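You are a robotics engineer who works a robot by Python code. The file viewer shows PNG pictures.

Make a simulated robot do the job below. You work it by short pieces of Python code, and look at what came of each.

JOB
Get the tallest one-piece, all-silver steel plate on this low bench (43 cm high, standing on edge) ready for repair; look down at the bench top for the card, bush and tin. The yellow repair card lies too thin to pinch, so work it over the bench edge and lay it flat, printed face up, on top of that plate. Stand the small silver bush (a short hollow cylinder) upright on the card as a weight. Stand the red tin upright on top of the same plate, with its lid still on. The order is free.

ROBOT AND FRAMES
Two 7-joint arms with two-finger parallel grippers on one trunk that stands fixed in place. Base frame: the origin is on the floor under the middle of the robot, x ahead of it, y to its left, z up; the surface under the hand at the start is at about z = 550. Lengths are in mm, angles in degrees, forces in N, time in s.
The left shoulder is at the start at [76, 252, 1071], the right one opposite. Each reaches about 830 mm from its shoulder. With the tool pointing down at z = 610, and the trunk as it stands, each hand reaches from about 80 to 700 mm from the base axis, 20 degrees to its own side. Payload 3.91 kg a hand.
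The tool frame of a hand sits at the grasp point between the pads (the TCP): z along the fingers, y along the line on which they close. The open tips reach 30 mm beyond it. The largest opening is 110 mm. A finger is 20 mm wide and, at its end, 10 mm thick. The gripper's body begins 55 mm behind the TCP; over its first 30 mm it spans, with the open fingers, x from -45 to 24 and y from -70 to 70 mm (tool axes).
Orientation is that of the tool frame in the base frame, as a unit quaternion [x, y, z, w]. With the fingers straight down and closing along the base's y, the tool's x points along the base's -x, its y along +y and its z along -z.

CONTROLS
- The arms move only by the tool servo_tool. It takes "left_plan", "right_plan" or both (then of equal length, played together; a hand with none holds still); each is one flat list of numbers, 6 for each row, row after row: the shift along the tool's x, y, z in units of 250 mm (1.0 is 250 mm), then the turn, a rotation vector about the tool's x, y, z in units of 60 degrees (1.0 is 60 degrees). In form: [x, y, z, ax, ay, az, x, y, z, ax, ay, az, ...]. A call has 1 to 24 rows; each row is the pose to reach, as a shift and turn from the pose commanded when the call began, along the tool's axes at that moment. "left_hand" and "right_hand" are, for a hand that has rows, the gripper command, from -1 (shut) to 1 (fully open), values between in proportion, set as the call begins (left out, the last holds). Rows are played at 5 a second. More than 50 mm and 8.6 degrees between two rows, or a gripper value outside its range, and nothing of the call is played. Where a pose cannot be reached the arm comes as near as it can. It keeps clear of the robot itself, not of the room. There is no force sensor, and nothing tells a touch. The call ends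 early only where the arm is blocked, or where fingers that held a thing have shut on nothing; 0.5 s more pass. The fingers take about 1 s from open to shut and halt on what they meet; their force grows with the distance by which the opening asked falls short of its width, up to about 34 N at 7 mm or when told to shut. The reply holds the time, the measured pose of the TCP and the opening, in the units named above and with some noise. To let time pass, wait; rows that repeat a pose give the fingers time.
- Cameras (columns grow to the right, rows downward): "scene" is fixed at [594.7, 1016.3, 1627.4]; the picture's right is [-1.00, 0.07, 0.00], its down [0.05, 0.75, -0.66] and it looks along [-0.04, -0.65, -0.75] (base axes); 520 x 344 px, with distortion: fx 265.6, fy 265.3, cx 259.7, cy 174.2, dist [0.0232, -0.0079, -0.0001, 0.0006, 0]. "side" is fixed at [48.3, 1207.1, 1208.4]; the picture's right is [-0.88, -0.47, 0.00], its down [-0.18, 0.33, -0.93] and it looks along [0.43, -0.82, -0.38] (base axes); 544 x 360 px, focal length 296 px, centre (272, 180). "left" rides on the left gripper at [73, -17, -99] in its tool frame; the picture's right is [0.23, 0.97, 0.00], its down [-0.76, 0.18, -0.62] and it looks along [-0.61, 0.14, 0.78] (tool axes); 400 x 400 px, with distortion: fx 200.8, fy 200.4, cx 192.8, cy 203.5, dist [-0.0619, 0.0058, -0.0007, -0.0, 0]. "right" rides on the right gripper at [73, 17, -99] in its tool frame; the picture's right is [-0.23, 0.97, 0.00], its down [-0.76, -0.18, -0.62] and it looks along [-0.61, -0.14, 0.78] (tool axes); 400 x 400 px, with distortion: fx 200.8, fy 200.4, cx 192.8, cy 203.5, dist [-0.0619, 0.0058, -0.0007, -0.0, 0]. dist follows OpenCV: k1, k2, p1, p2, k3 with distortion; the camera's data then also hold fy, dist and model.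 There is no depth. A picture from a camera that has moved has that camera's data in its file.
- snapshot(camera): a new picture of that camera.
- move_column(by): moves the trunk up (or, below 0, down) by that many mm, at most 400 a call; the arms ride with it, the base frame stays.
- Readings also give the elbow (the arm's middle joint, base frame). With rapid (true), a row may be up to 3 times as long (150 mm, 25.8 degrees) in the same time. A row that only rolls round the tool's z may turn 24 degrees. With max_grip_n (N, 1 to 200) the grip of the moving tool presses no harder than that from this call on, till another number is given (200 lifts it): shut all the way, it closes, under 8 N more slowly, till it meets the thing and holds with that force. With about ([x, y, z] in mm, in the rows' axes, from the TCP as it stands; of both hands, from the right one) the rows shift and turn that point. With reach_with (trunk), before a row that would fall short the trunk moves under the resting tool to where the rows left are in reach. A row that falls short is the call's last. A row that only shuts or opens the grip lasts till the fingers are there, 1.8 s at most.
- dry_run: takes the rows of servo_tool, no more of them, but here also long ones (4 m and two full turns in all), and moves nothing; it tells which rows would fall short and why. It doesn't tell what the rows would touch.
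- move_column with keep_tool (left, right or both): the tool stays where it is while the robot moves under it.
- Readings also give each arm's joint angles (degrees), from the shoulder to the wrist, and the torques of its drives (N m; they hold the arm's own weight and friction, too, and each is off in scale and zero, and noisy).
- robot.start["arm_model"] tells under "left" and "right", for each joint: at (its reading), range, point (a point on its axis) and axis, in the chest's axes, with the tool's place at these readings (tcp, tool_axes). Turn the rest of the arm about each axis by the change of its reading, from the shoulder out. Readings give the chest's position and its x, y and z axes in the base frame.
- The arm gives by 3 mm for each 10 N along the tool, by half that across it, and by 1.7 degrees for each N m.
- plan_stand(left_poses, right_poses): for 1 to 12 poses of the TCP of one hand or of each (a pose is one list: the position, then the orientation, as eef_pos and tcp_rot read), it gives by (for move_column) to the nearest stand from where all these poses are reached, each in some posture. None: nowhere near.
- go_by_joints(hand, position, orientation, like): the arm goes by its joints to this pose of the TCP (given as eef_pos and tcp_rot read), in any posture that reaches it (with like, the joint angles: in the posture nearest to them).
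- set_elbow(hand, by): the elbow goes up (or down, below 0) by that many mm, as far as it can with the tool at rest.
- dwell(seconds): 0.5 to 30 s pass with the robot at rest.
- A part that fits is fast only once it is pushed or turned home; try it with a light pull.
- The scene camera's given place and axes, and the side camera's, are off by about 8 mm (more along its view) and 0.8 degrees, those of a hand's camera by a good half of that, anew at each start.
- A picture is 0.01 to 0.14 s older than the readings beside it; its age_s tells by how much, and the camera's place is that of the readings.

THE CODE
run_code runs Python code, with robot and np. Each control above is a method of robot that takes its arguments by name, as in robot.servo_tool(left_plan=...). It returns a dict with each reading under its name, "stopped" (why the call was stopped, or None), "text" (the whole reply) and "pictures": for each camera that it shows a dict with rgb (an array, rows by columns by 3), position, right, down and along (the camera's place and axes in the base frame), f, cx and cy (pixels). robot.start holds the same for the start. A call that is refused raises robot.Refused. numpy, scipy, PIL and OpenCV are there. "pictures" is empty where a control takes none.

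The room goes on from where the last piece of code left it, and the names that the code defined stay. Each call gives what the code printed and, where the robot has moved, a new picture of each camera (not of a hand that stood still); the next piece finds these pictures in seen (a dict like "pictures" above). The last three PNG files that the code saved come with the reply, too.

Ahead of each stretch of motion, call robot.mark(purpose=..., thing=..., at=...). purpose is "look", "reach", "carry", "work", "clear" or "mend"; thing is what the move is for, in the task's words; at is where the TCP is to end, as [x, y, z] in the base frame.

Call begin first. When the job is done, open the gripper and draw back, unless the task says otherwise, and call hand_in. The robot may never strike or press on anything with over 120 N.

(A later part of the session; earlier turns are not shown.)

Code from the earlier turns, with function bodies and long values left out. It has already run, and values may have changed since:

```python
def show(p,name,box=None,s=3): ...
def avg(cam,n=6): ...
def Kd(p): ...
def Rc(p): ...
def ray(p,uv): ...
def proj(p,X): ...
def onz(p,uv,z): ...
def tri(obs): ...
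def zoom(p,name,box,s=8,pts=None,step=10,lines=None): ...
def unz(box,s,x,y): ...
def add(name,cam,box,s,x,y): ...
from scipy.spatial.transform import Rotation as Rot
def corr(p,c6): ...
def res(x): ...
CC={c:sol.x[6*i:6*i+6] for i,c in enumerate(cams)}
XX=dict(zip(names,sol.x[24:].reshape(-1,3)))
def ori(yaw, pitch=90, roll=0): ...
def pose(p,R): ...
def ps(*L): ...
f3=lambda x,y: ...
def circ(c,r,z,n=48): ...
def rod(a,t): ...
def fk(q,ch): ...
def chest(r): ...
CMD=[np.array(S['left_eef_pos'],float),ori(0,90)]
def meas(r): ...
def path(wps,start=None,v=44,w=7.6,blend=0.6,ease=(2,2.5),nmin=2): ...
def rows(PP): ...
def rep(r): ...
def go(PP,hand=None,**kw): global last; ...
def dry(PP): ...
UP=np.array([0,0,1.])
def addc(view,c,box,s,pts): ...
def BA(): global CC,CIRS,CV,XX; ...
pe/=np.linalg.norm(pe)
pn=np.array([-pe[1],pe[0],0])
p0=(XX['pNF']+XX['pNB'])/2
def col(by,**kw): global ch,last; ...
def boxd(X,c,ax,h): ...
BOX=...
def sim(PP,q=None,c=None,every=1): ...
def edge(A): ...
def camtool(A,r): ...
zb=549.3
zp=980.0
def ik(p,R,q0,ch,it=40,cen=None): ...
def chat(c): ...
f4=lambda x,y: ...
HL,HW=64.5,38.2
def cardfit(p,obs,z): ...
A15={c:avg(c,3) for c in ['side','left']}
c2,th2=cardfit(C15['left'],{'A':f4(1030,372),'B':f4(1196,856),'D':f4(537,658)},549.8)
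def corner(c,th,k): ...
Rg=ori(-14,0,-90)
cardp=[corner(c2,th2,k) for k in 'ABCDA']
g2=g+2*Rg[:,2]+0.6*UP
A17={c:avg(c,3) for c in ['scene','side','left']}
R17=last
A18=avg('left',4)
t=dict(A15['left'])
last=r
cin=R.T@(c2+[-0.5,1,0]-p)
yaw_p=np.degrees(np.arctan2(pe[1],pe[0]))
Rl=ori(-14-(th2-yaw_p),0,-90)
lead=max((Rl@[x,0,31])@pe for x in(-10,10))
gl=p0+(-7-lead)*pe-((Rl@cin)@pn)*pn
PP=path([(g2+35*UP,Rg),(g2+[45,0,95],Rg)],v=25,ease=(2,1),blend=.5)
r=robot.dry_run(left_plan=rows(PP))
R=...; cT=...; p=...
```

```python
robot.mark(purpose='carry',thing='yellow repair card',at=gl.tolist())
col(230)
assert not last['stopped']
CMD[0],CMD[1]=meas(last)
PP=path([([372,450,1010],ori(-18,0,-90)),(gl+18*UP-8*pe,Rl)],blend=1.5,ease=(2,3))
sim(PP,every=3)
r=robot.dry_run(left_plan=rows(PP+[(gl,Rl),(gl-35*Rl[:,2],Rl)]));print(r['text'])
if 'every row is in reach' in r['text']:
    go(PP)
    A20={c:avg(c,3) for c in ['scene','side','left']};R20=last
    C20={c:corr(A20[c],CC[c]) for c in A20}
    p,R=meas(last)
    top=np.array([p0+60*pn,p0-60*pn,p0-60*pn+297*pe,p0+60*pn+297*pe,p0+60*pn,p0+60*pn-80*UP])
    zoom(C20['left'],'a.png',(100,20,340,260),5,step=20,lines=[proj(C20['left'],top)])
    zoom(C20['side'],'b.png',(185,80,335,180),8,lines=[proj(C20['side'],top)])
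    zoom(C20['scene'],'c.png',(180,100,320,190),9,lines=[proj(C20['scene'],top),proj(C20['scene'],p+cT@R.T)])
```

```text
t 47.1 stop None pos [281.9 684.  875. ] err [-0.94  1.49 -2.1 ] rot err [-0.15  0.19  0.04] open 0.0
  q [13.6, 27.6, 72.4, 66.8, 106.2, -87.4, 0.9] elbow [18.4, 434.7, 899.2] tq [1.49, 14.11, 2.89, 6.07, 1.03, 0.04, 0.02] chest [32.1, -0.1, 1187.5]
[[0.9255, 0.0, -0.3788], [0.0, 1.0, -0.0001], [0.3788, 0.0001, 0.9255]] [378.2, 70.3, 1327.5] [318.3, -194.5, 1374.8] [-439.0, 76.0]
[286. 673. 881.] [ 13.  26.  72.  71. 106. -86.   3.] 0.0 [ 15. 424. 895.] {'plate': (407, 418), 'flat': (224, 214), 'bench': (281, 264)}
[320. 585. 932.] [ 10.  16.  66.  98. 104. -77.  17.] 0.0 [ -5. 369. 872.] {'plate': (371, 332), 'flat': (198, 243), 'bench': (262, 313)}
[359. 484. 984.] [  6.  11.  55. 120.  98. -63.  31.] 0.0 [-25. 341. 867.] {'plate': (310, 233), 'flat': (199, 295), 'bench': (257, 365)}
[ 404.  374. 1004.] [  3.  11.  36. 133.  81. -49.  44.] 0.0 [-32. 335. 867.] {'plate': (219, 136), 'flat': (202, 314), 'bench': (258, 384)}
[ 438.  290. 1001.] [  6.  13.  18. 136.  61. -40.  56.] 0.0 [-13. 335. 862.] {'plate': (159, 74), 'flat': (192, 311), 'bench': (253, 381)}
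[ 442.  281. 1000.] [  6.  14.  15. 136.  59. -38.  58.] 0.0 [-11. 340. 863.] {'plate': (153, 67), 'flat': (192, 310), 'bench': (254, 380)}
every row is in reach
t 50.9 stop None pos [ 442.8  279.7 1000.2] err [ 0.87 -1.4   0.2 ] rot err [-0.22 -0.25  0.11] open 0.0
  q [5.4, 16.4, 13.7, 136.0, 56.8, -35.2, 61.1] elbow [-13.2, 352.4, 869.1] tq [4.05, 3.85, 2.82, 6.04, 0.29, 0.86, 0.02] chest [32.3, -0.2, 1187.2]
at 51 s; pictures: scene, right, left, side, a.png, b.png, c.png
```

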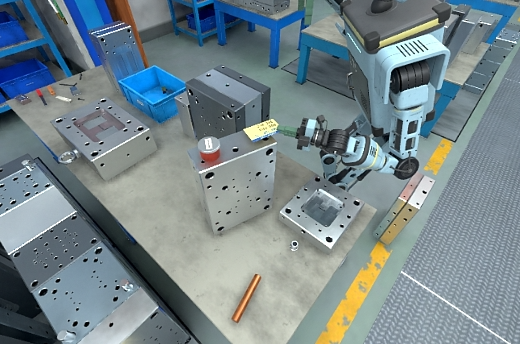

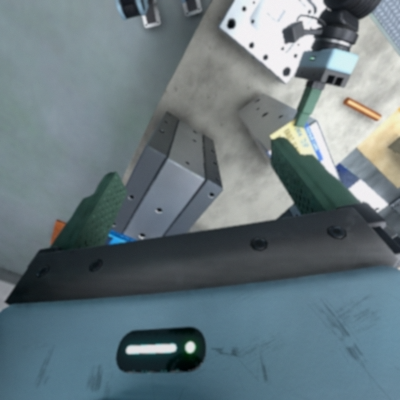

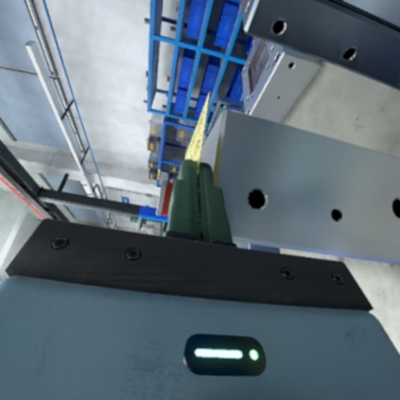

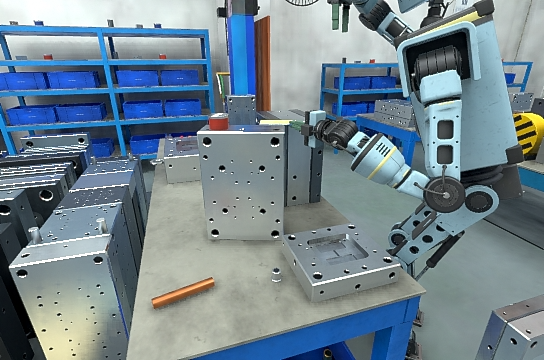

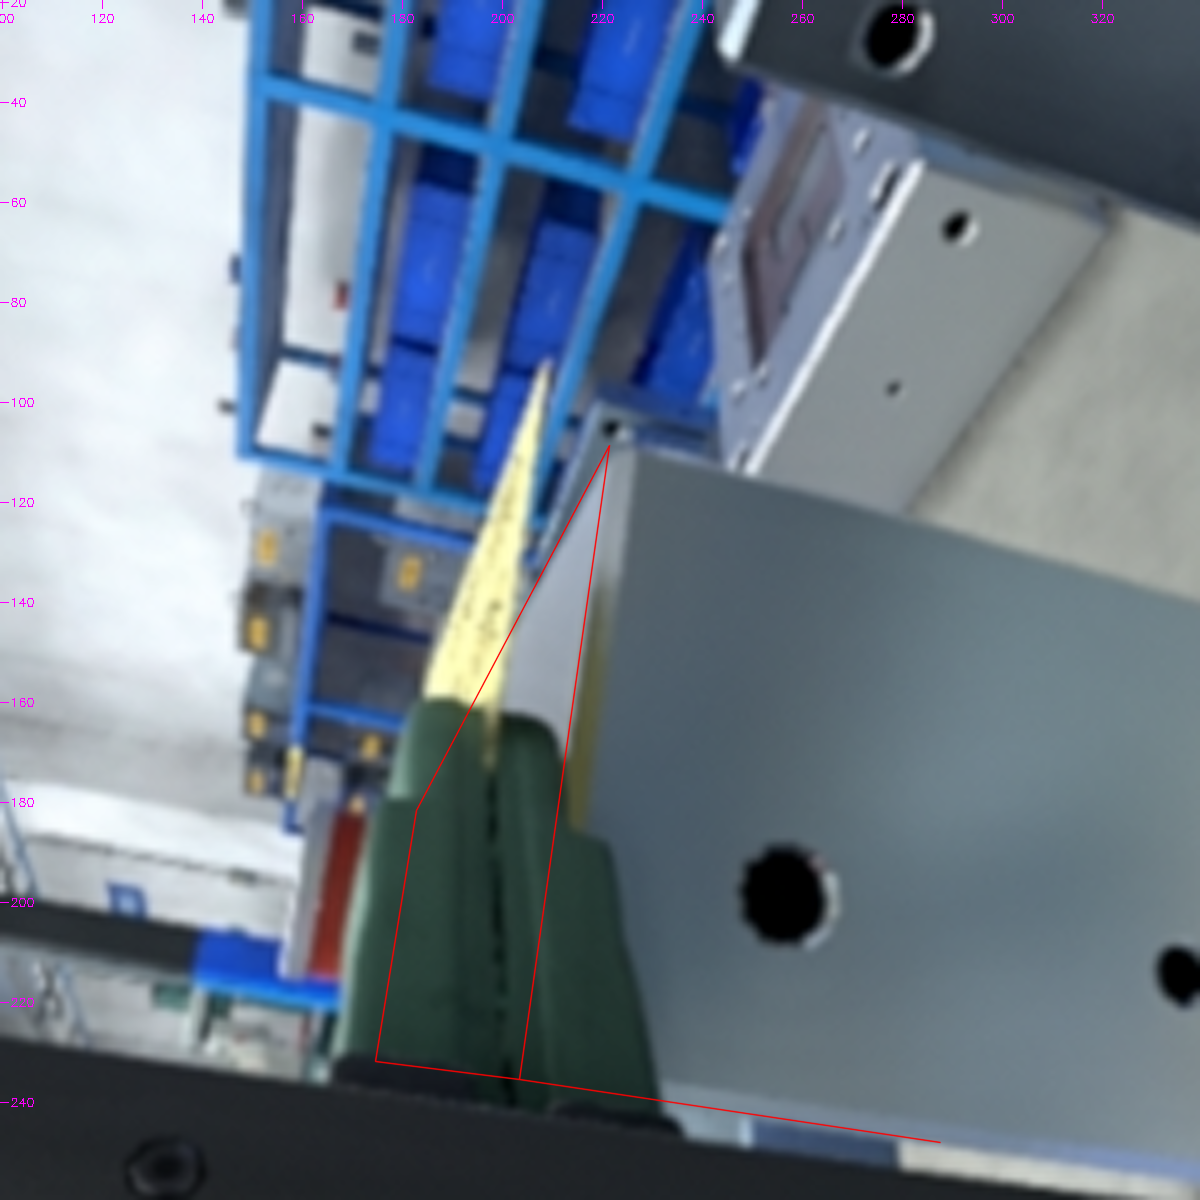

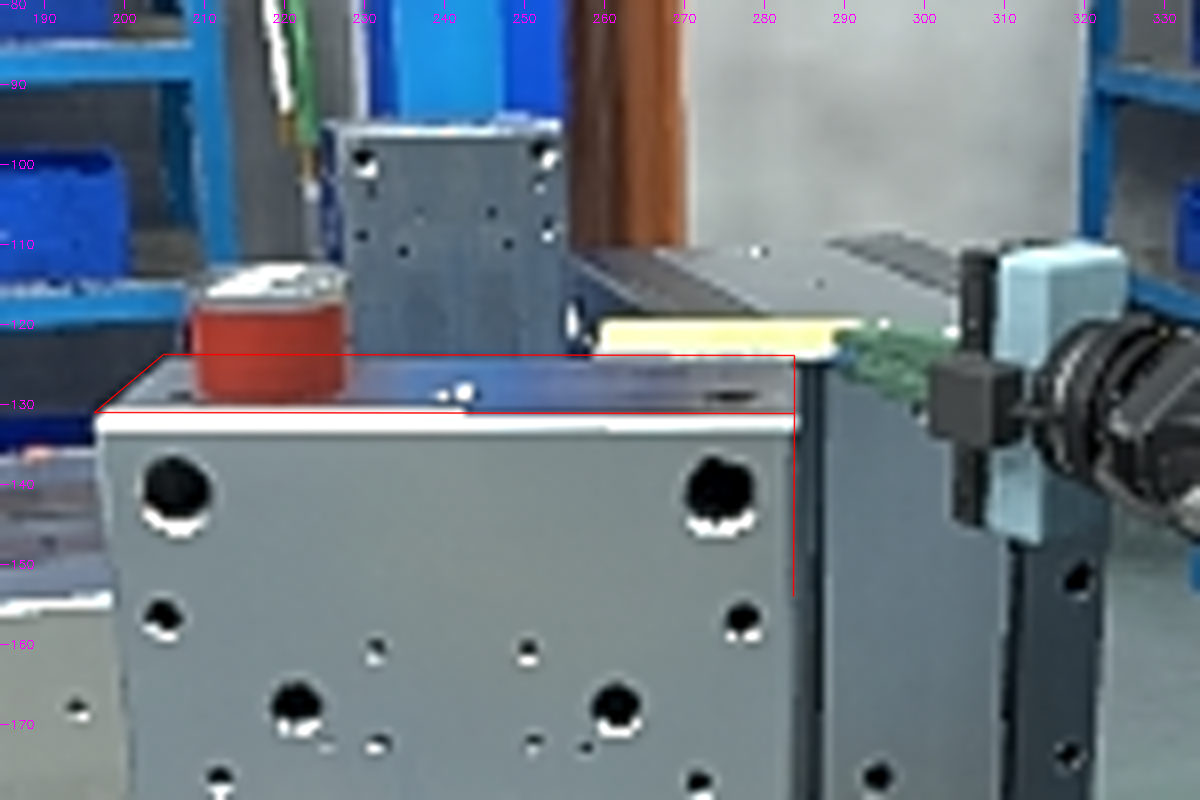

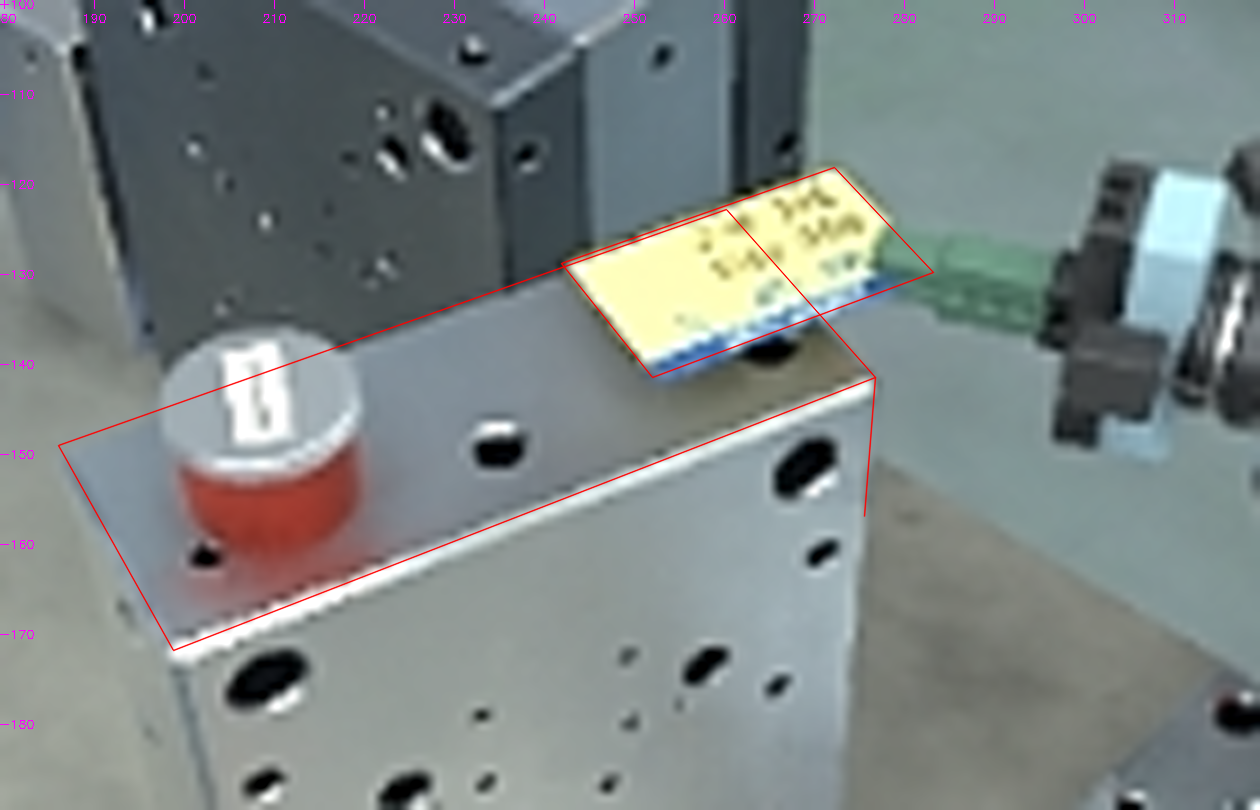

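```python
gl2=gl+[-0.6,1.0,-0.2]
robot.mark(purpose='carry',thing='yellow repair card',at=gl2.tolist())
go(path([(gl2,Rl)],v=10,ease=(0,2)))
A21={c:avg(c,3) for c in ['side','left']};R21=last
C21={c:corr(A21[c],CC[c]) for c in A21}
zoom(C21['left'],'a.png',(150,70,270,210),8,step=10)
zoom(C21['side'],'b.png',(235,100,325,160),12)
Rs=ori(-15,55,-90);tipo2=np.array([0,17,30.]);s0=p0+50*pe-Rs@tipo2;s0[2]=1017
PP=path([(gl2-44*Rl[:,2],Rl),(gl2-48*Rl[:,2]+48*UP,ori(-20,16,-90)),(s0+[-25,5,24],ori(-16,48,-90)),(s0+12*UP,Rs)],blend=.45,ease=(1,2),v=32)
cpl=p0+31.7*pe
for i in range(len(PP)):
  for f in(0.5,1):
    a=PP[i-1] if i else CMD;p=a[0]+(PP[i][0]-a[0])*f;R=a[1]+(PP[i][1]-a[1])*f
    tips=np.array([p+R@[x,y,z] for x in(-10,0,10) for y,z in((10,31),(20,30),(26,4),(28,-40))]);loc=Rot.from_euler('z',-yaw_p,degrees=True).apply(tips-cpl)
    print(p.round(),'lower finger to card',boxd(loc,np.zeros(3),[1,0],np.array([HL,HW,1])).min().round())
sim(PP,every=2);dry(PP)
```

```text
t 51.8 stop None pos [449.6 283.9 981.8] err [ 1.05 -1.64  0.  ] rot err [-0.2  -0.14  0.09] open 0.0
  q [4.8, 18.1, 12.6, 132.4, 60.4, -31.4, 57.2] elbow [-15.3, 358.4, 870.9] tq [3.5, 3.57, 2.63, 5.84, 0.23, 1.04, -0.05] chest [32.2, -0.1, 1187.2]
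[441. 288. 982.] lower finger to card 7.0
[434. 291. 982.] lower finger to card 7.0
[421. 297. 987.] lower finger to card 4.0
[409. 302. 991.] lower finger to card 17.0
[ 407.  302. 1002.] lower finger to card 21.0
[ 406.  303. 1013.] lower finger to card 25.0
[ 409.  303. 1021.] lower finger to card 26.0
[ 413.  302. 1029.] lower finger to card 29.0
[ 425.  301. 1031.] lower finger to card 23.0
[ 437.  300. 1033.] lower finger to card 21.0
[ 450.  298. 1034.] lower finger to card 21.0
[ 462.  297. 1036.] lower finger to card 22.0
[ 475.  296. 1037.] lower finger to card 22.0
[ 488.  294. 1038.] lower finger to card 23.0
[ 501.  292. 1038.] lower finger to card 22.0
[ 514.  291. 1038.] lower finger to card 22.0
[ 523.  289. 1036.] lower finger to card 19.0
[ 531.  288. 1033.] lower finger to card 16.0
[ 536.  287. 1031.] lower finger to card 14.0
[ 540.  286. 1029.] lower finger to card 12.0
[434. 291. 982.] [  1.  21.  14. 134.  62. -29.  58.] 0.0 [-34. 378. 882.] {'plate': (162, 78), 'flat': (216, 292), 'bench': (273, 362)}
[ 406.  303. 1013.] [  1.  24.  21. 144.  51. -47.  78.] 6.1 [-33. 395. 890.] {'plate': (197, 116), 'flat': (224, 335), 'bench': (281, 405)}
[ 437.  300. 1033.] [ 19.  34.  14. 144.  43. -72.  98.] 1.2 [ 63. 446. 908.] {'plate': (185, 103), 'flat': (232, 374), 'bench': (298, 444)}
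[ 488.  294. 1038.] [ 42.  42.  -3. 133.  45. -88. 108.] 0.0 [163. 471. 955.] {'plate': (148, 75), 'flat': (275, 401), 'bench': (345, 471)}
[ 531.  288. 1033.] [ 59.  40. -16. 119.  47. -98. 110.] 0.0 [228. 459. 987.] {'plate': (114, 60), 'flat': (307, 416), 'bench': (377, 485)}
[ 540.  286. 1029.] [ 61.  39. -18. 116.  47. -99. 110.] 0.0 [239. 454. 992.] {'plate': (107, 58), 'flat': (312, 417), 'bench': (382, 484)}
left hand would fall short: row 3, 4, 5 (row 3: joint 4 at its end (1 is at the shoulder); short by 5.0 mm and 1.0 degrees; another posture of the arm reaches the last pose; with reach_with the robot looks for a place from which the rows are in reach)
at 52 s; pictures: scene, left, side, a.png, b.png
```

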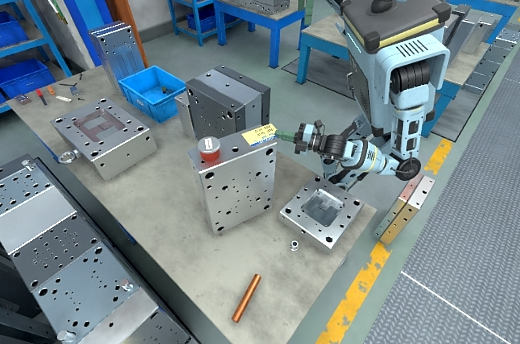

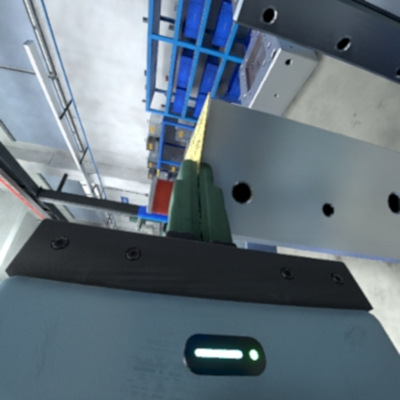

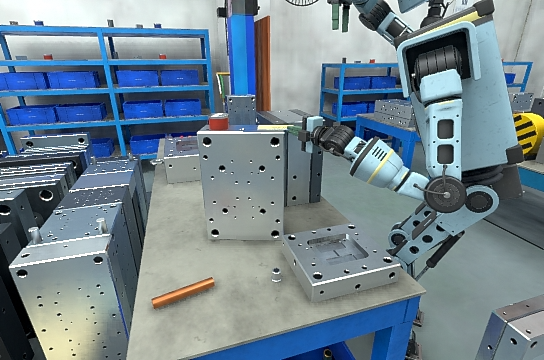

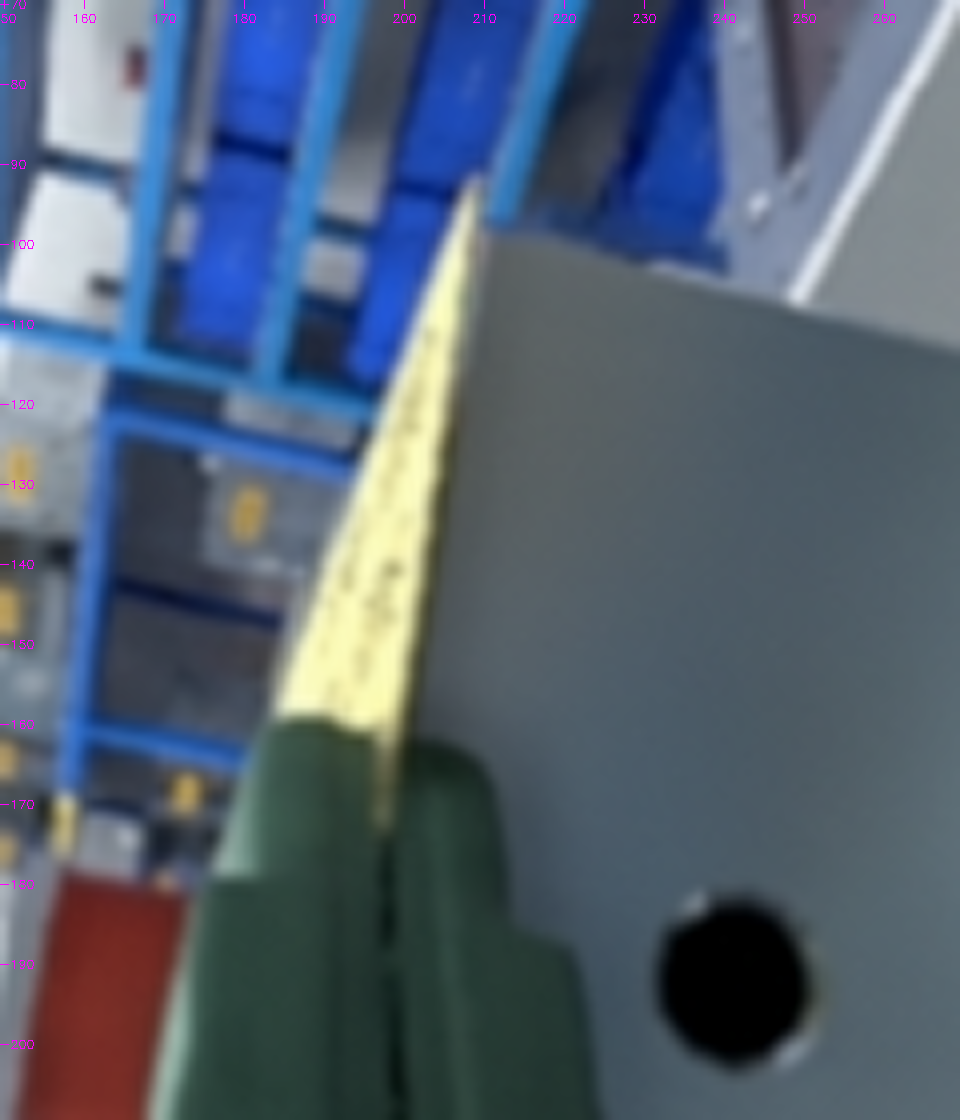

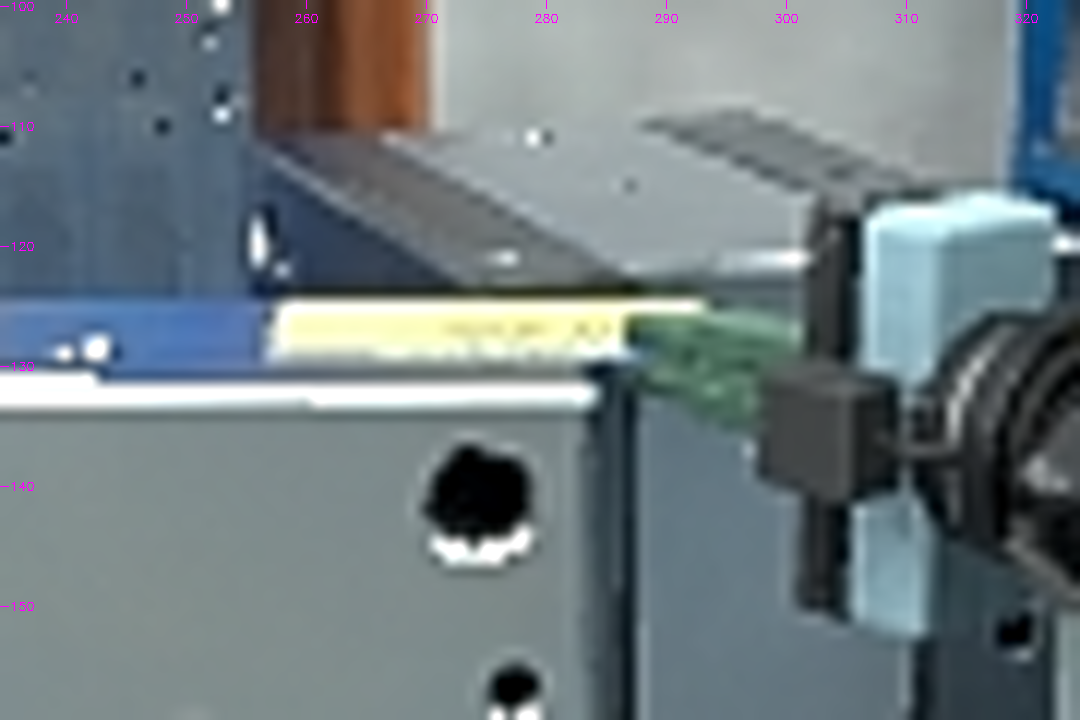

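```python
def bytip(t,R): return (np.array(t)-31*R[:,2],R)
t0=gl2+31*Rl[:,2]
Rs=ori(-25,55,-90);s0=p0+50*pe-Rs@tipo2;s0[2]=1017
PP=path([bytip(t0+44*pn-8*pe,ori(-30,0,-90)),bytip(t0+50*pn-8*pe+38*UP,ori(-34,10,-90)),(s0+[-22,16,18],ori(-28,45,-90)),(s0+11*UP,Rs)],blend=.35,ease=(1,2),v=27)
for i in range(len(PP)):
  for f in(0.5,1):
    a=PP[i-1] if i else CMD;p=a[0]+(PP[i][0]-a[0])*f;R=a[1]+(PP[i][1]-a[1])*f
    tips=np.array([p+R@[x,y,z] for x in(-10,0,10) for y,z in((10,31),(20,30),(10,15),(26,4),(28,-40))]);loc=Rot.from_euler('z',-yaw_p,degrees=True).apply(tips-cpl)
    print(p.round(),'lower finger to card',boxd(loc,np.zeros(3),[1,0],np.array([HL,HW,1])).min().round(),'plate',boxd(tips,*BOX['plate']).min().round())
sim(PP);dry(PP+[(s0,Rs),(s0+58*pe,Rs)])
```

```text
[445. 291. 982.] lower finger to card 7.0 plate 6.0
[442. 297. 982.] lower finger to card 7.0 plate 7.0
[435. 308. 982.] lower finger to card 7.0 plate 9.0
[429. 319. 983.] lower finger to card 12.0 plate 11.0
[426. 324. 994.] lower finger to card 17.0 plate 13.0
[ 424.  329. 1004.] lower finger to card 24.0 plate 18.0
[ 427.  330. 1015.] lower finger to card 26.0 plate 20.0
[ 430.  331. 1025.] lower finger to card 31.0 plate 26.0
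[ 439.  328. 1026.] lower finger to card 27.0 plate 22.0
[ 449.  325. 1028.] lower finger to card 23.0 plate 21.0
[ 458.  322. 1029.] lower finger to card 20.0 plate 20.0
[ 468.  319. 1030.] lower finger to card 18.0 plate 20.0
[ 478.  315. 1031.] lower finger to card 18.0 plate 20.0
[ 488.  312. 1032.] lower finger to card 18.0 plate 20.0
[ 497.  309. 1033.] lower finger to card 18.0 plate 20.0
[ 507.  306. 1034.] lower finger to card 18.0 plate 20.0
[ 516.  302. 1033.] lower finger to card 17.0 plate 20.0
[ 525.  298. 1033.] lower finger to card 16.0 plate 19.0
[ 530.  294. 1031.] lower finger to card 14.0 plate 17.0
[ 535.  290. 1030.] lower finger to card 13.0 plate 15.0
[ 538.  288. 1029.] lower finger to card 12.0 plate 14.0
[ 540.  287. 1028.] lower finger to card 11.0 plate 13.0
[442. 297. 982.] [  2.  25.  13. 131.  68. -27.  55.] 0.0 [-25. 399. 889.] {'plate': (154, 72), 'flat': (222, 292), 'bench': (280, 362)}
[429. 319. 983.] [ -3.  36.  16. 129.  90. -23.  43.] 0.0 [-39. 452. 928.] {'plate': (172, 92), 'flat': (269, 294), 'bench': (324, 364)}
[ 424.  329. 1004.] [ -5.  43.  21. 131.  89. -27.  52.] 0.0 [-33. 487. 958.] {'plate': (183, 105), 'flat': (304, 320), 'bench': (357, 390)}
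[ 430.  331. 1025.] [ -4.  52.  23. 133.  82. -31.  68.] 0.0 [-12. 521. 991.] {'plate': (187, 109), 'flat': (342, 348), 'bench': (392, 418)}
[ 449.  325. 1028.] [  3.  58.  18. 133.  71. -36.  84.] 0.0 [  23.  540. 1013.] {'plate': (175, 98), 'flat': (359, 360), 'bench': (412, 430)}
[ 468.  319. 1030.] [ 15.  64.   8. 131.  66. -43.  95.] 0.0 [  63.  553. 1036.] {'plate': (164, 86), 'flat': (375, 372), 'bench': (431, 442)}
[ 488.  312. 1032.] [ 33.  67.  -7. 128.  65. -51. 102.] 0.0 [ 104.  557. 1055.] {'plate': (156, 74), 'flat': (386, 384), 'bench': (447, 454)}
[ 507.  306. 1034.] [ 49.  63. -18. 124.  65. -64. 104.] 0.0 [ 147.  545. 1052.] {'plate': (153, 64), 'flat': (376, 397), 'bench': (442, 467)}
[ 525.  298. 1033.] [ 60.  57. -25. 119.  63. -76. 105.] 0.0 [ 188.  525. 1046.] {'plate': (142, 59), 'flat': (366, 408), 'bench': (436, 477)}
[ 535.  290. 1030.] [ 65.  53. -29. 116.  62. -82. 106.] 0.0 [ 213.  510. 1044.] {'plate': (131, 59), 'flat': (364, 413), 'bench': (434, 481)}
[ 540.  287. 1028.] [ 67.  51. -30. 114.  61. -86. 107.] 0.0 [ 225.  502. 1043.] {'plate': (125, 59), 'flat': (363, 416), 'bench': (433, 483)}
every row is in reach
at 52 s; pictures: scene, side
```

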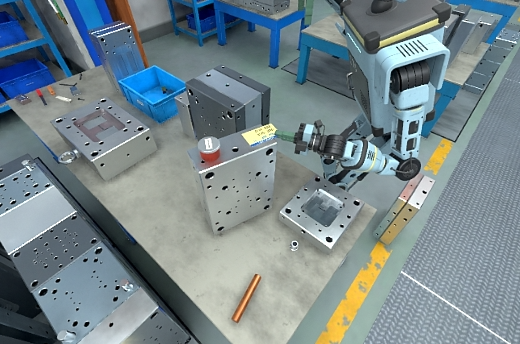

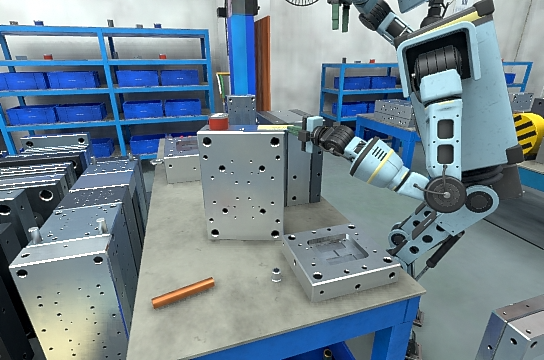

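```python
robot.mark(purpose='clear',thing='yellow repair card',at=CMD[0].tolist())
go([tuple(CMD)],20)
assert last['left_opening']>16
robot.mark(purpose='reach',thing='yellow repair card',at=s0.tolist())
go(PP)
A22={c:avg(c,3) for c in ['scene','left']};R22=last
C22={c:corr(A22[c],CC[c]) for c in A22}
zoom(C22['left'],'a.png',(0,0,400,270),4,step=20,lines=[proj(C22['left'],np.linspace(top[i],top[i+1],12)) for i in range(3)])
zoom(C22['scene'],'c.png',(180,100,320,190),8)
```

```text
t 52.4 stop None pos [449.5 283.8 981.6] err [ 0.95 -1.74 -0.2 ] rot err [-0.2  -0.14  0.09] open 19.9
  q [4.7, 18.1, 12.5, 132.4, 60.4, -31.4, 57.2] elbow [-15.3, 358.4, 870.9] tq [4.04, 4.48, 3.06, 5.96, 0.31, 0.91, 0.0] chest [32.2, -0.2, 1187.2]
t 55.0 stop None pos [ 541.8  285.2 1028.3] err [ 1.42 -1.39  0.3 ] rot err [0.02 0.28 0.15] open 19.9
  q [65.4, 48.0, -26.3, 113.8, 59.5, -89.1, 105.1] elbow [229.7, 489.9, 1026.5] tq [13.63, 5.3, 7.58, 2.32, -0.04, 0.58, -0.02] chest [32.3, -0.3, 1187.2]
at 55 s; pictures: scene, left, side, a.png, c.png
```

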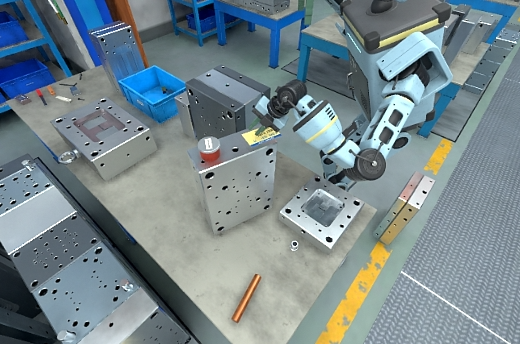

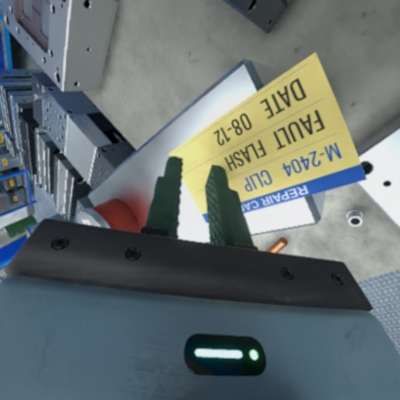

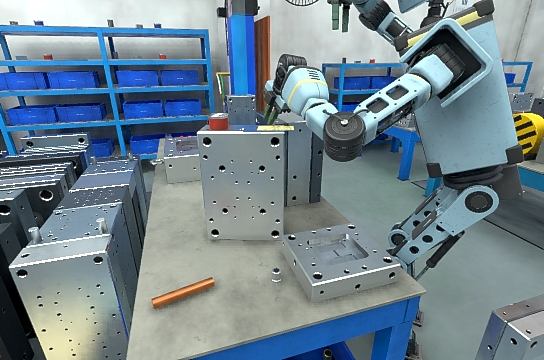

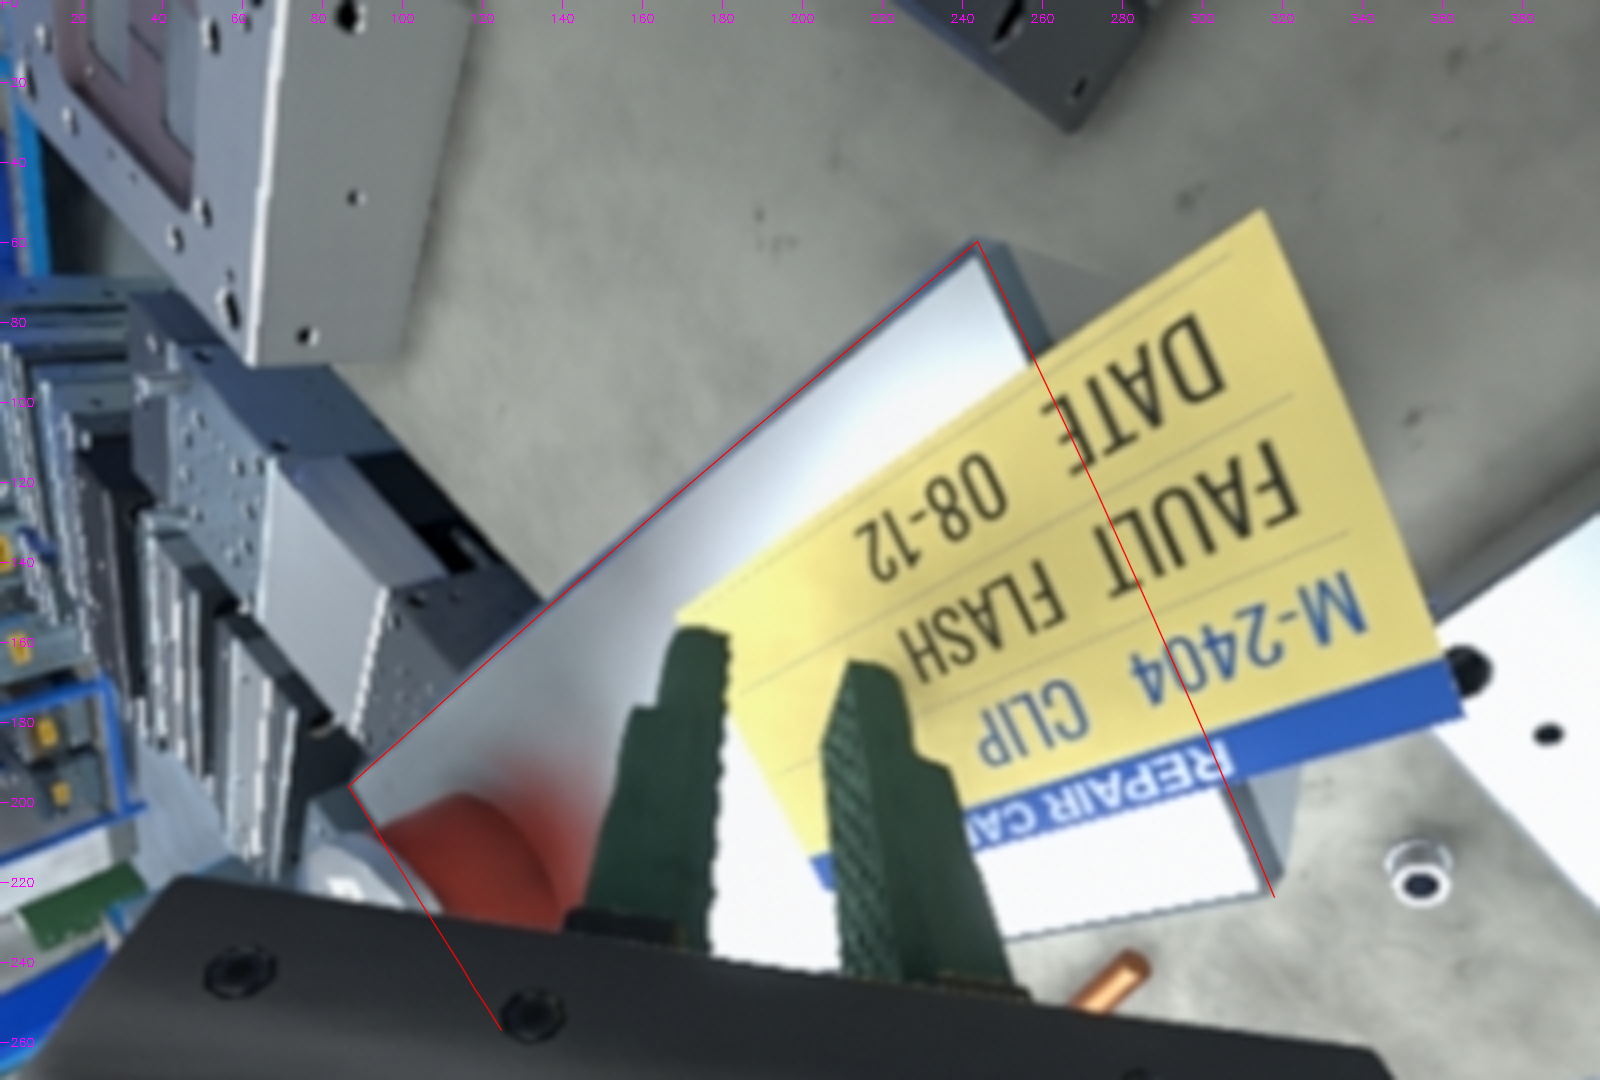

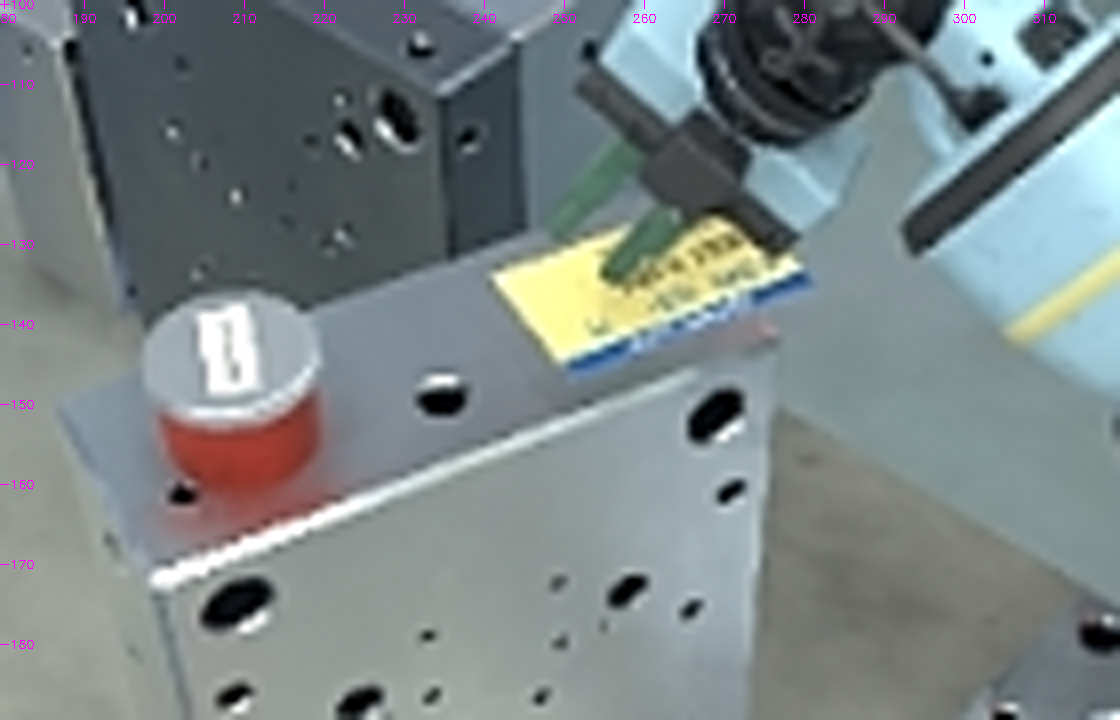

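```python
s1=s0+[-1,1,-3];s2=s1+58*pe
robot.mark(purpose='work',thing='yellow repair card',at=s2.tolist())
go([(s1+6*UP,Rs),(s1+1.5*UP,Rs),(s1,Rs)]+path([(s2,Rs)],start=(s1,Rs),v=14,ease=(2,2)))
A23={c:avg(c,3) for c in ['scene','left']};R23=last
C23={c:corr(A23[c],CC[c]) for c in A23}
zoom(C23['left'],'a.png',(0,0,400,270),4,step=20,lines=[proj(C23['left'],np.linspace(top[i],top[i+1],12)) for i in range(3)])
zoom(C23['scene'],'c.png',(180,100,320,190),8)
```

```text
t 57.3 stop None pos [ 590.9  312.3 1015.4] err [-0.85 -0.23  1.4 ] rot err [-0.23  0.25  0.08] open 19.9
  q [68.7, 45.0, -27.4, 100.8, 58.9, -85.5, 95.9] elbow [247.3, 479.6, 1031.3] tq [13.19, 4.96, 5.53, 1.31, -0.49, 0.43, -0.04] chest [33.8, 0.4, 1187.0]
at 57 s; pictures: scene, left, side, a.png, c.png
```

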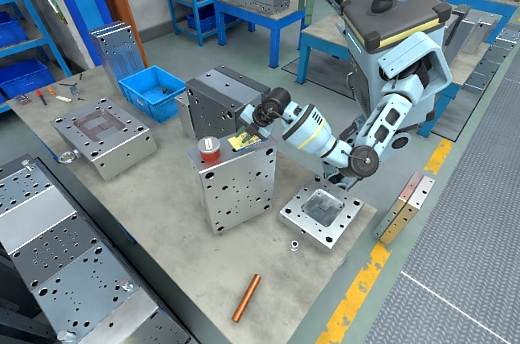

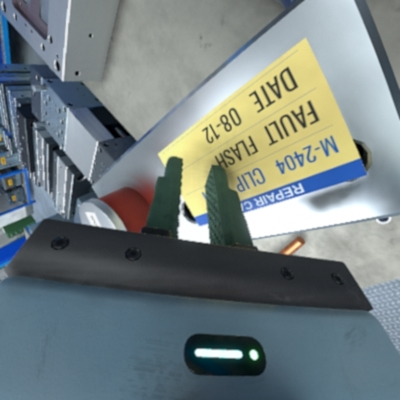

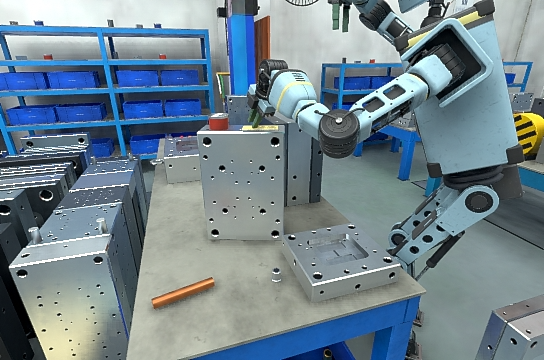

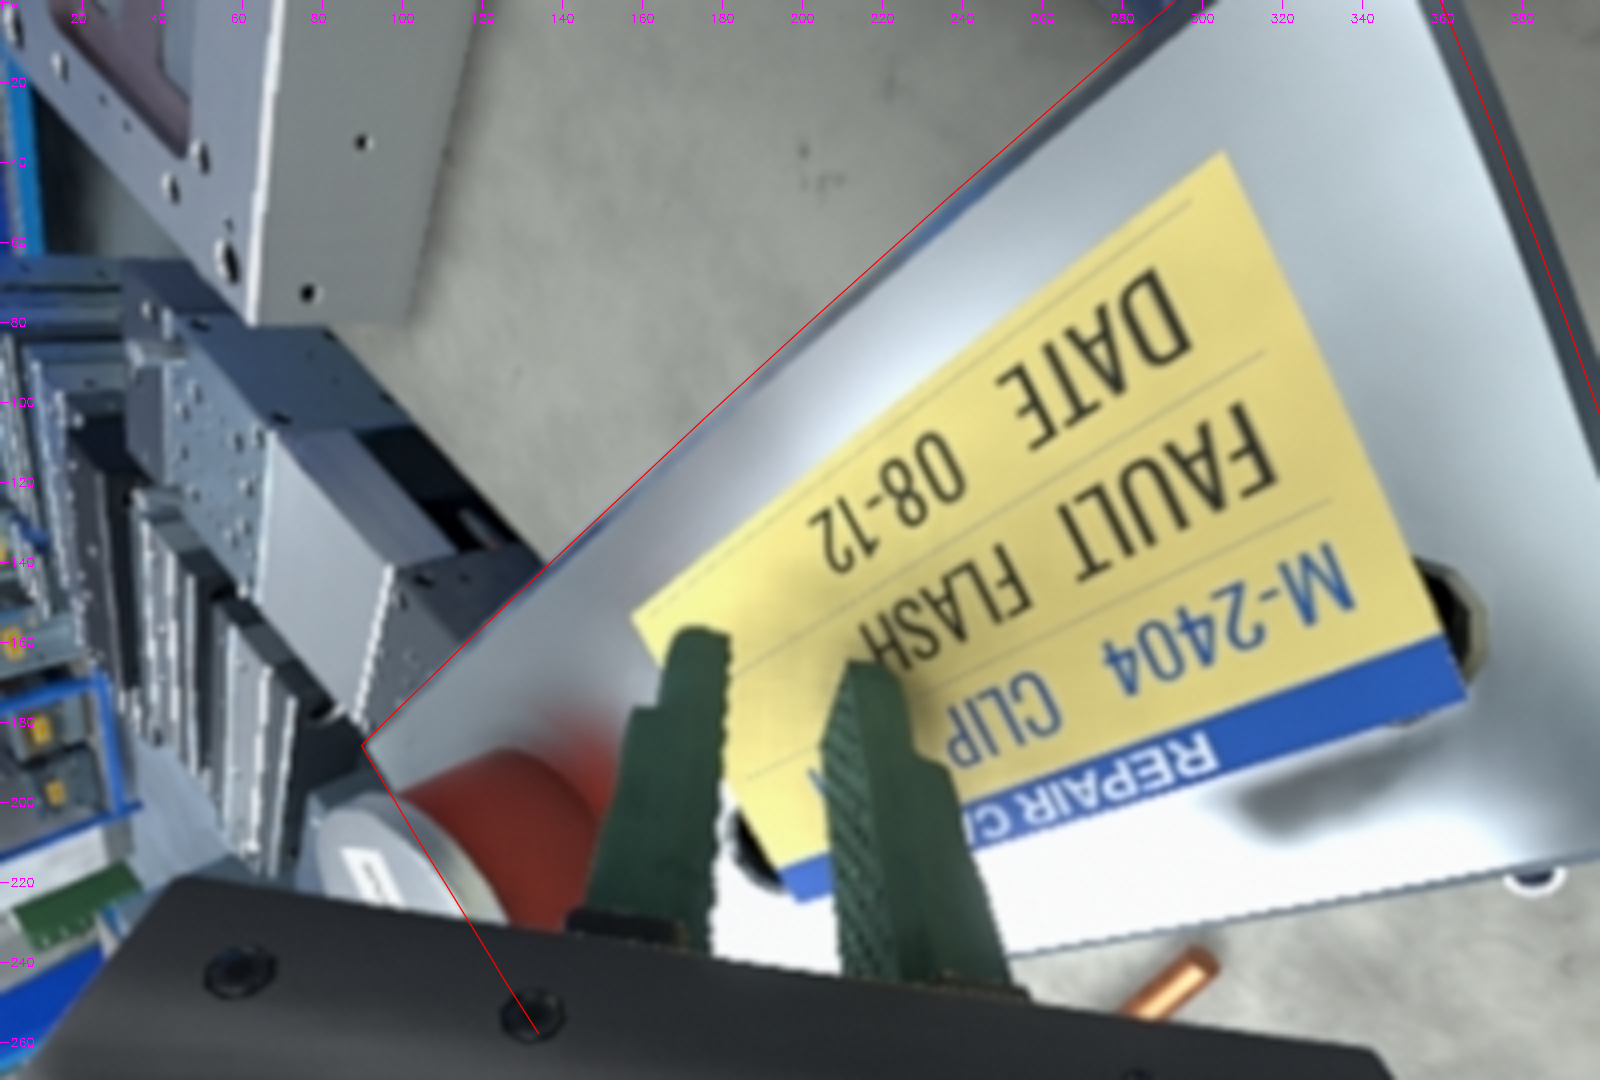

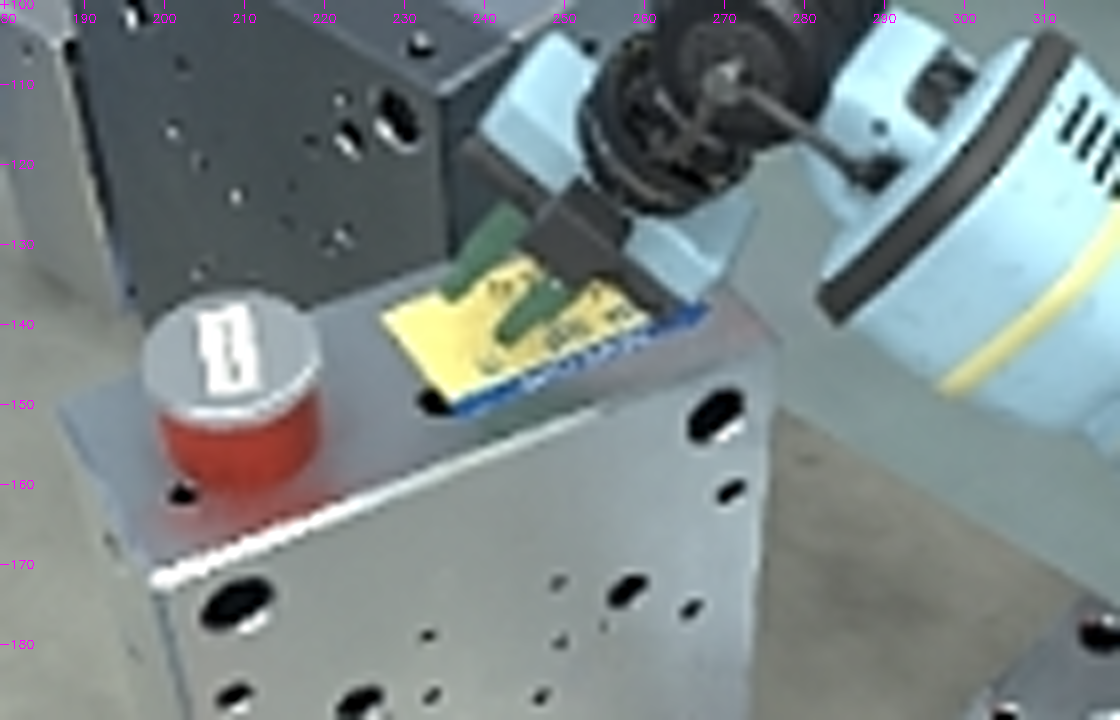

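```python
c3,th3=cardfit(C23['left'],{'A':f4(1225,148),'B':f4(1470,697),'C':f4(799,905),'D':f4(629,617)},980.0)
print((c3-p0)@pe,(c3-p0)@pn)
bush=XX['bush'];Rb=ori(32,70);gb=np.array([bush[0],bush[1],549.8+22])-20*Rb[:,2];print(gb,gb+Rb@[10,0,31])
up=[(s2+6*UP-0.7*pe,Rs),(s2+24*UP,Rs)]
PP=path([(s2+[-30,70,48],ori(-20,58,-75)),([470,520,1010],ori(0,65,-40)),([400,525,800],ori(25,70,-8)),(gb+52*UP-[6,4,0],Rb)],start=up[-1],blend=1.0,ease=(1,3))
print(len(PP));sim(up+PP+[(gb,Rb)],every=2)
r=robot.dry_run(left_plan=rows(up+PP+[(gb,Rb)]));print(r['text'])
if 'every row is in reach' in r['text']:
    robot.mark(purpose='clear',thing='yellow repair card',at=up[-1][0].tolist())
    go(up)
```

```text
card [576.44 297.97] 27.198274599808304 scale 0.9913212487992479 res 0.8989063177052685
85.35957071795801 -2.6968351000166413
[391.84 522.26 590.59] [392.86 522.9  558.04]
16
[ 591.  312. 1020.] [ 69.  45. -27. 101.  59. -86.  96.] 0.0 [ 247.  478. 1031.] {'plate': (107, 46), 'flat': (352, 412), 'bench': (422, 475)}
[ 583.  332. 1044.] [ 71.  47. -26. 101.  61. -89.  92.] 0.0 [ 245.  488. 1045.] {'plate': (133, 73), 'flat': (365, 433), 'bench': (435, 500)}
[ 543.  409. 1049.] [ 66.  59. -22. 104.  68. -90.  77.] 0.0 [ 196.  532. 1070.] {'plate': (186, 127), 'flat': (391, 441), 'bench': (461, 509)}
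[ 497.  478. 1023.] [ 53.  73. -16. 106.  73. -82.  65.] 0.0 [ 129.  568. 1103.] {'plate': (224, 134), 'flat': (432, 427), 'bench': (495, 492)}
[455. 519. 962.] [ 30.  89. -14. 109.  77. -63.  61.] 0.0 [  81.  585. 1169.] {'plate': (211, 129), 'flat': (454, 375), 'bench': (524, 439)}
[426. 523. 879.] [ 23.  88. -21. 109.  66. -55.  64.] 0.0 [  79.  584. 1158.] {'plate': (176, 134), 'flat': (382, 298), 'bench': (452, 363)}
[403. 524. 795.] [ 20.  79. -26. 106.  53. -54.  64.] 0.0 [  75.  576. 1103.] {'plate': (164, 142), 'flat': (299, 218), 'bench': (369, 285)}
[392. 521. 708.] [ 20.  67. -29.  96.  42. -52.  61.] 0.0 [  72.  552. 1034.] {'plate': (163, 144), 'flat': (212, 133), 'bench': (282, 201)}
[387. 519. 653.] [ 21.  59. -31.  88.  36. -49.  58.] 0.0 [ 72. 529. 994.] {'plate': (161, 144), 'flat': (158, 78), 'bench': (228, 147)}
[392. 522. 591.] [ 25.  49. -32.  72.  34. -43.  51.] 0.0 [ 88. 493. 952.] {'plate': (161, 144), 'flat': (95, 15), 'bench': (165, 85)}
every row is in reach
t 58.2 stop None pos [ 593.7  311.3 1037.9] err [ 1.95 -1.23 -0.1 ] rot err [-0.06  0.19  0.04] open 20.0
  q [71.5, 44.6, -27.1, 100.7, 59.7, -88.2, 96.3] elbow [258.2, 474.5, 1038.3] tq [16.1, 4.51, 7.31, 2.6, -0.03, 0.72, 0.01] chest [33.6, -0.1, 1186.9]
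at 58 s; pictures: scene, left, side
```

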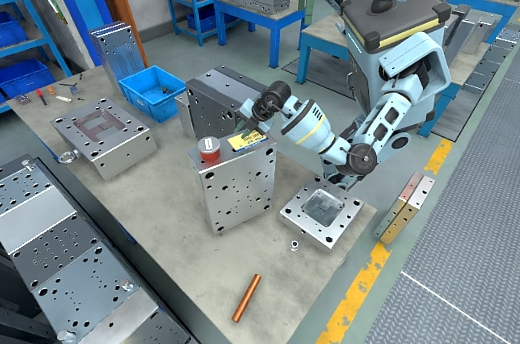

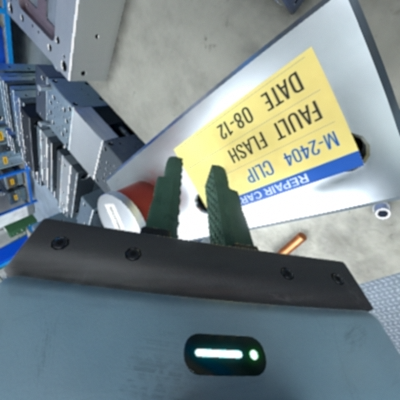

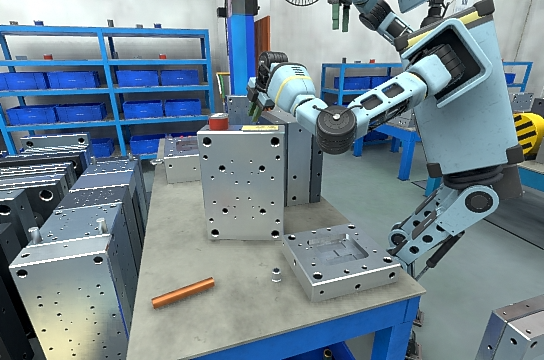

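```python
Rb=ori(38,72);gb=np.array([bush[0],bush[1],549.8+21.5])-20*Rb[:,2]
PP=path([(s2+[-30,70,52],ori(-20,58,-75)),([470,520,1010],ori(0,65,-40)),([400,525,800],ori(28,70,-8)),(gb+48*UP-[6,4,0],Rb)],blend=1.0,ease=(1,3))
sim(PP+[(gb,Rb)],every=8)
r=robot.dry_run(left_plan=rows(PP+[(gb,Rb)]));print(r['text'])
if 'every row is in reach' in r['text']:
    robot.mark(purpose='reach',thing='small silver bush',at=gb.tolist())
    go(PP,56)
    A24=avg('left',3);R24=last;C24=corr(A24,CC['left'])
    LB=[circ(bush,17,zb),circ(bush,14.6,583.2),circ(bush,9.7,583.6)]
    zoom(C24,'a.png',(120,40,280,200),7,step=10,lines=[proj(C24,l) for l in LB])
```

```text
[ 584.  331. 1044.] [ 71.  47. -26. 101.  62. -89.  93.] 0.0 [ 246.  488. 1045.] {'plate': (133, 73), 'flat': (366, 434), 'bench': (436, 500)}
[434. 523. 901.] [ 25.  89. -20. 110.  69. -57.  65.] 0.0 [  80.  584. 1165.] {'plate': (182, 131), 'flat': (404, 319), 'bench': (473, 384)}
[387. 518. 638.] [ 23.  55. -30.  84.  36. -52.  61.] 0.0 [ 78. 517. 978.] {'plate': (154, 139), 'flat': (145, 64), 'bench': (215, 134)}
[393. 522. 590.] [ 27.  48. -32.  71.  35. -46.  55.] 0.0 [ 94. 489. 948.] {'plate': (153, 138), 'flat': (97, 17), 'bench': (167, 86)}
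every row is in reach
t 62.0 stop None pos [387.6 516.7 638.4] err [ 0.83 -1.38  0.08] rot err [ 0.21  0.2  -0.17] open 56.1
  q [26.5, 58.4, -37.9, 84.2, 37.5, -50.0, 64.7] elbow [89.8, 523.5, 989.8] tq [7.47, 12.1, 6.49, 2.38, -0.16, 0.05, 0.02] chest [33.6, -0.0, 1187.0]
at 62 s; pictures: scene, left, side, a.png
```

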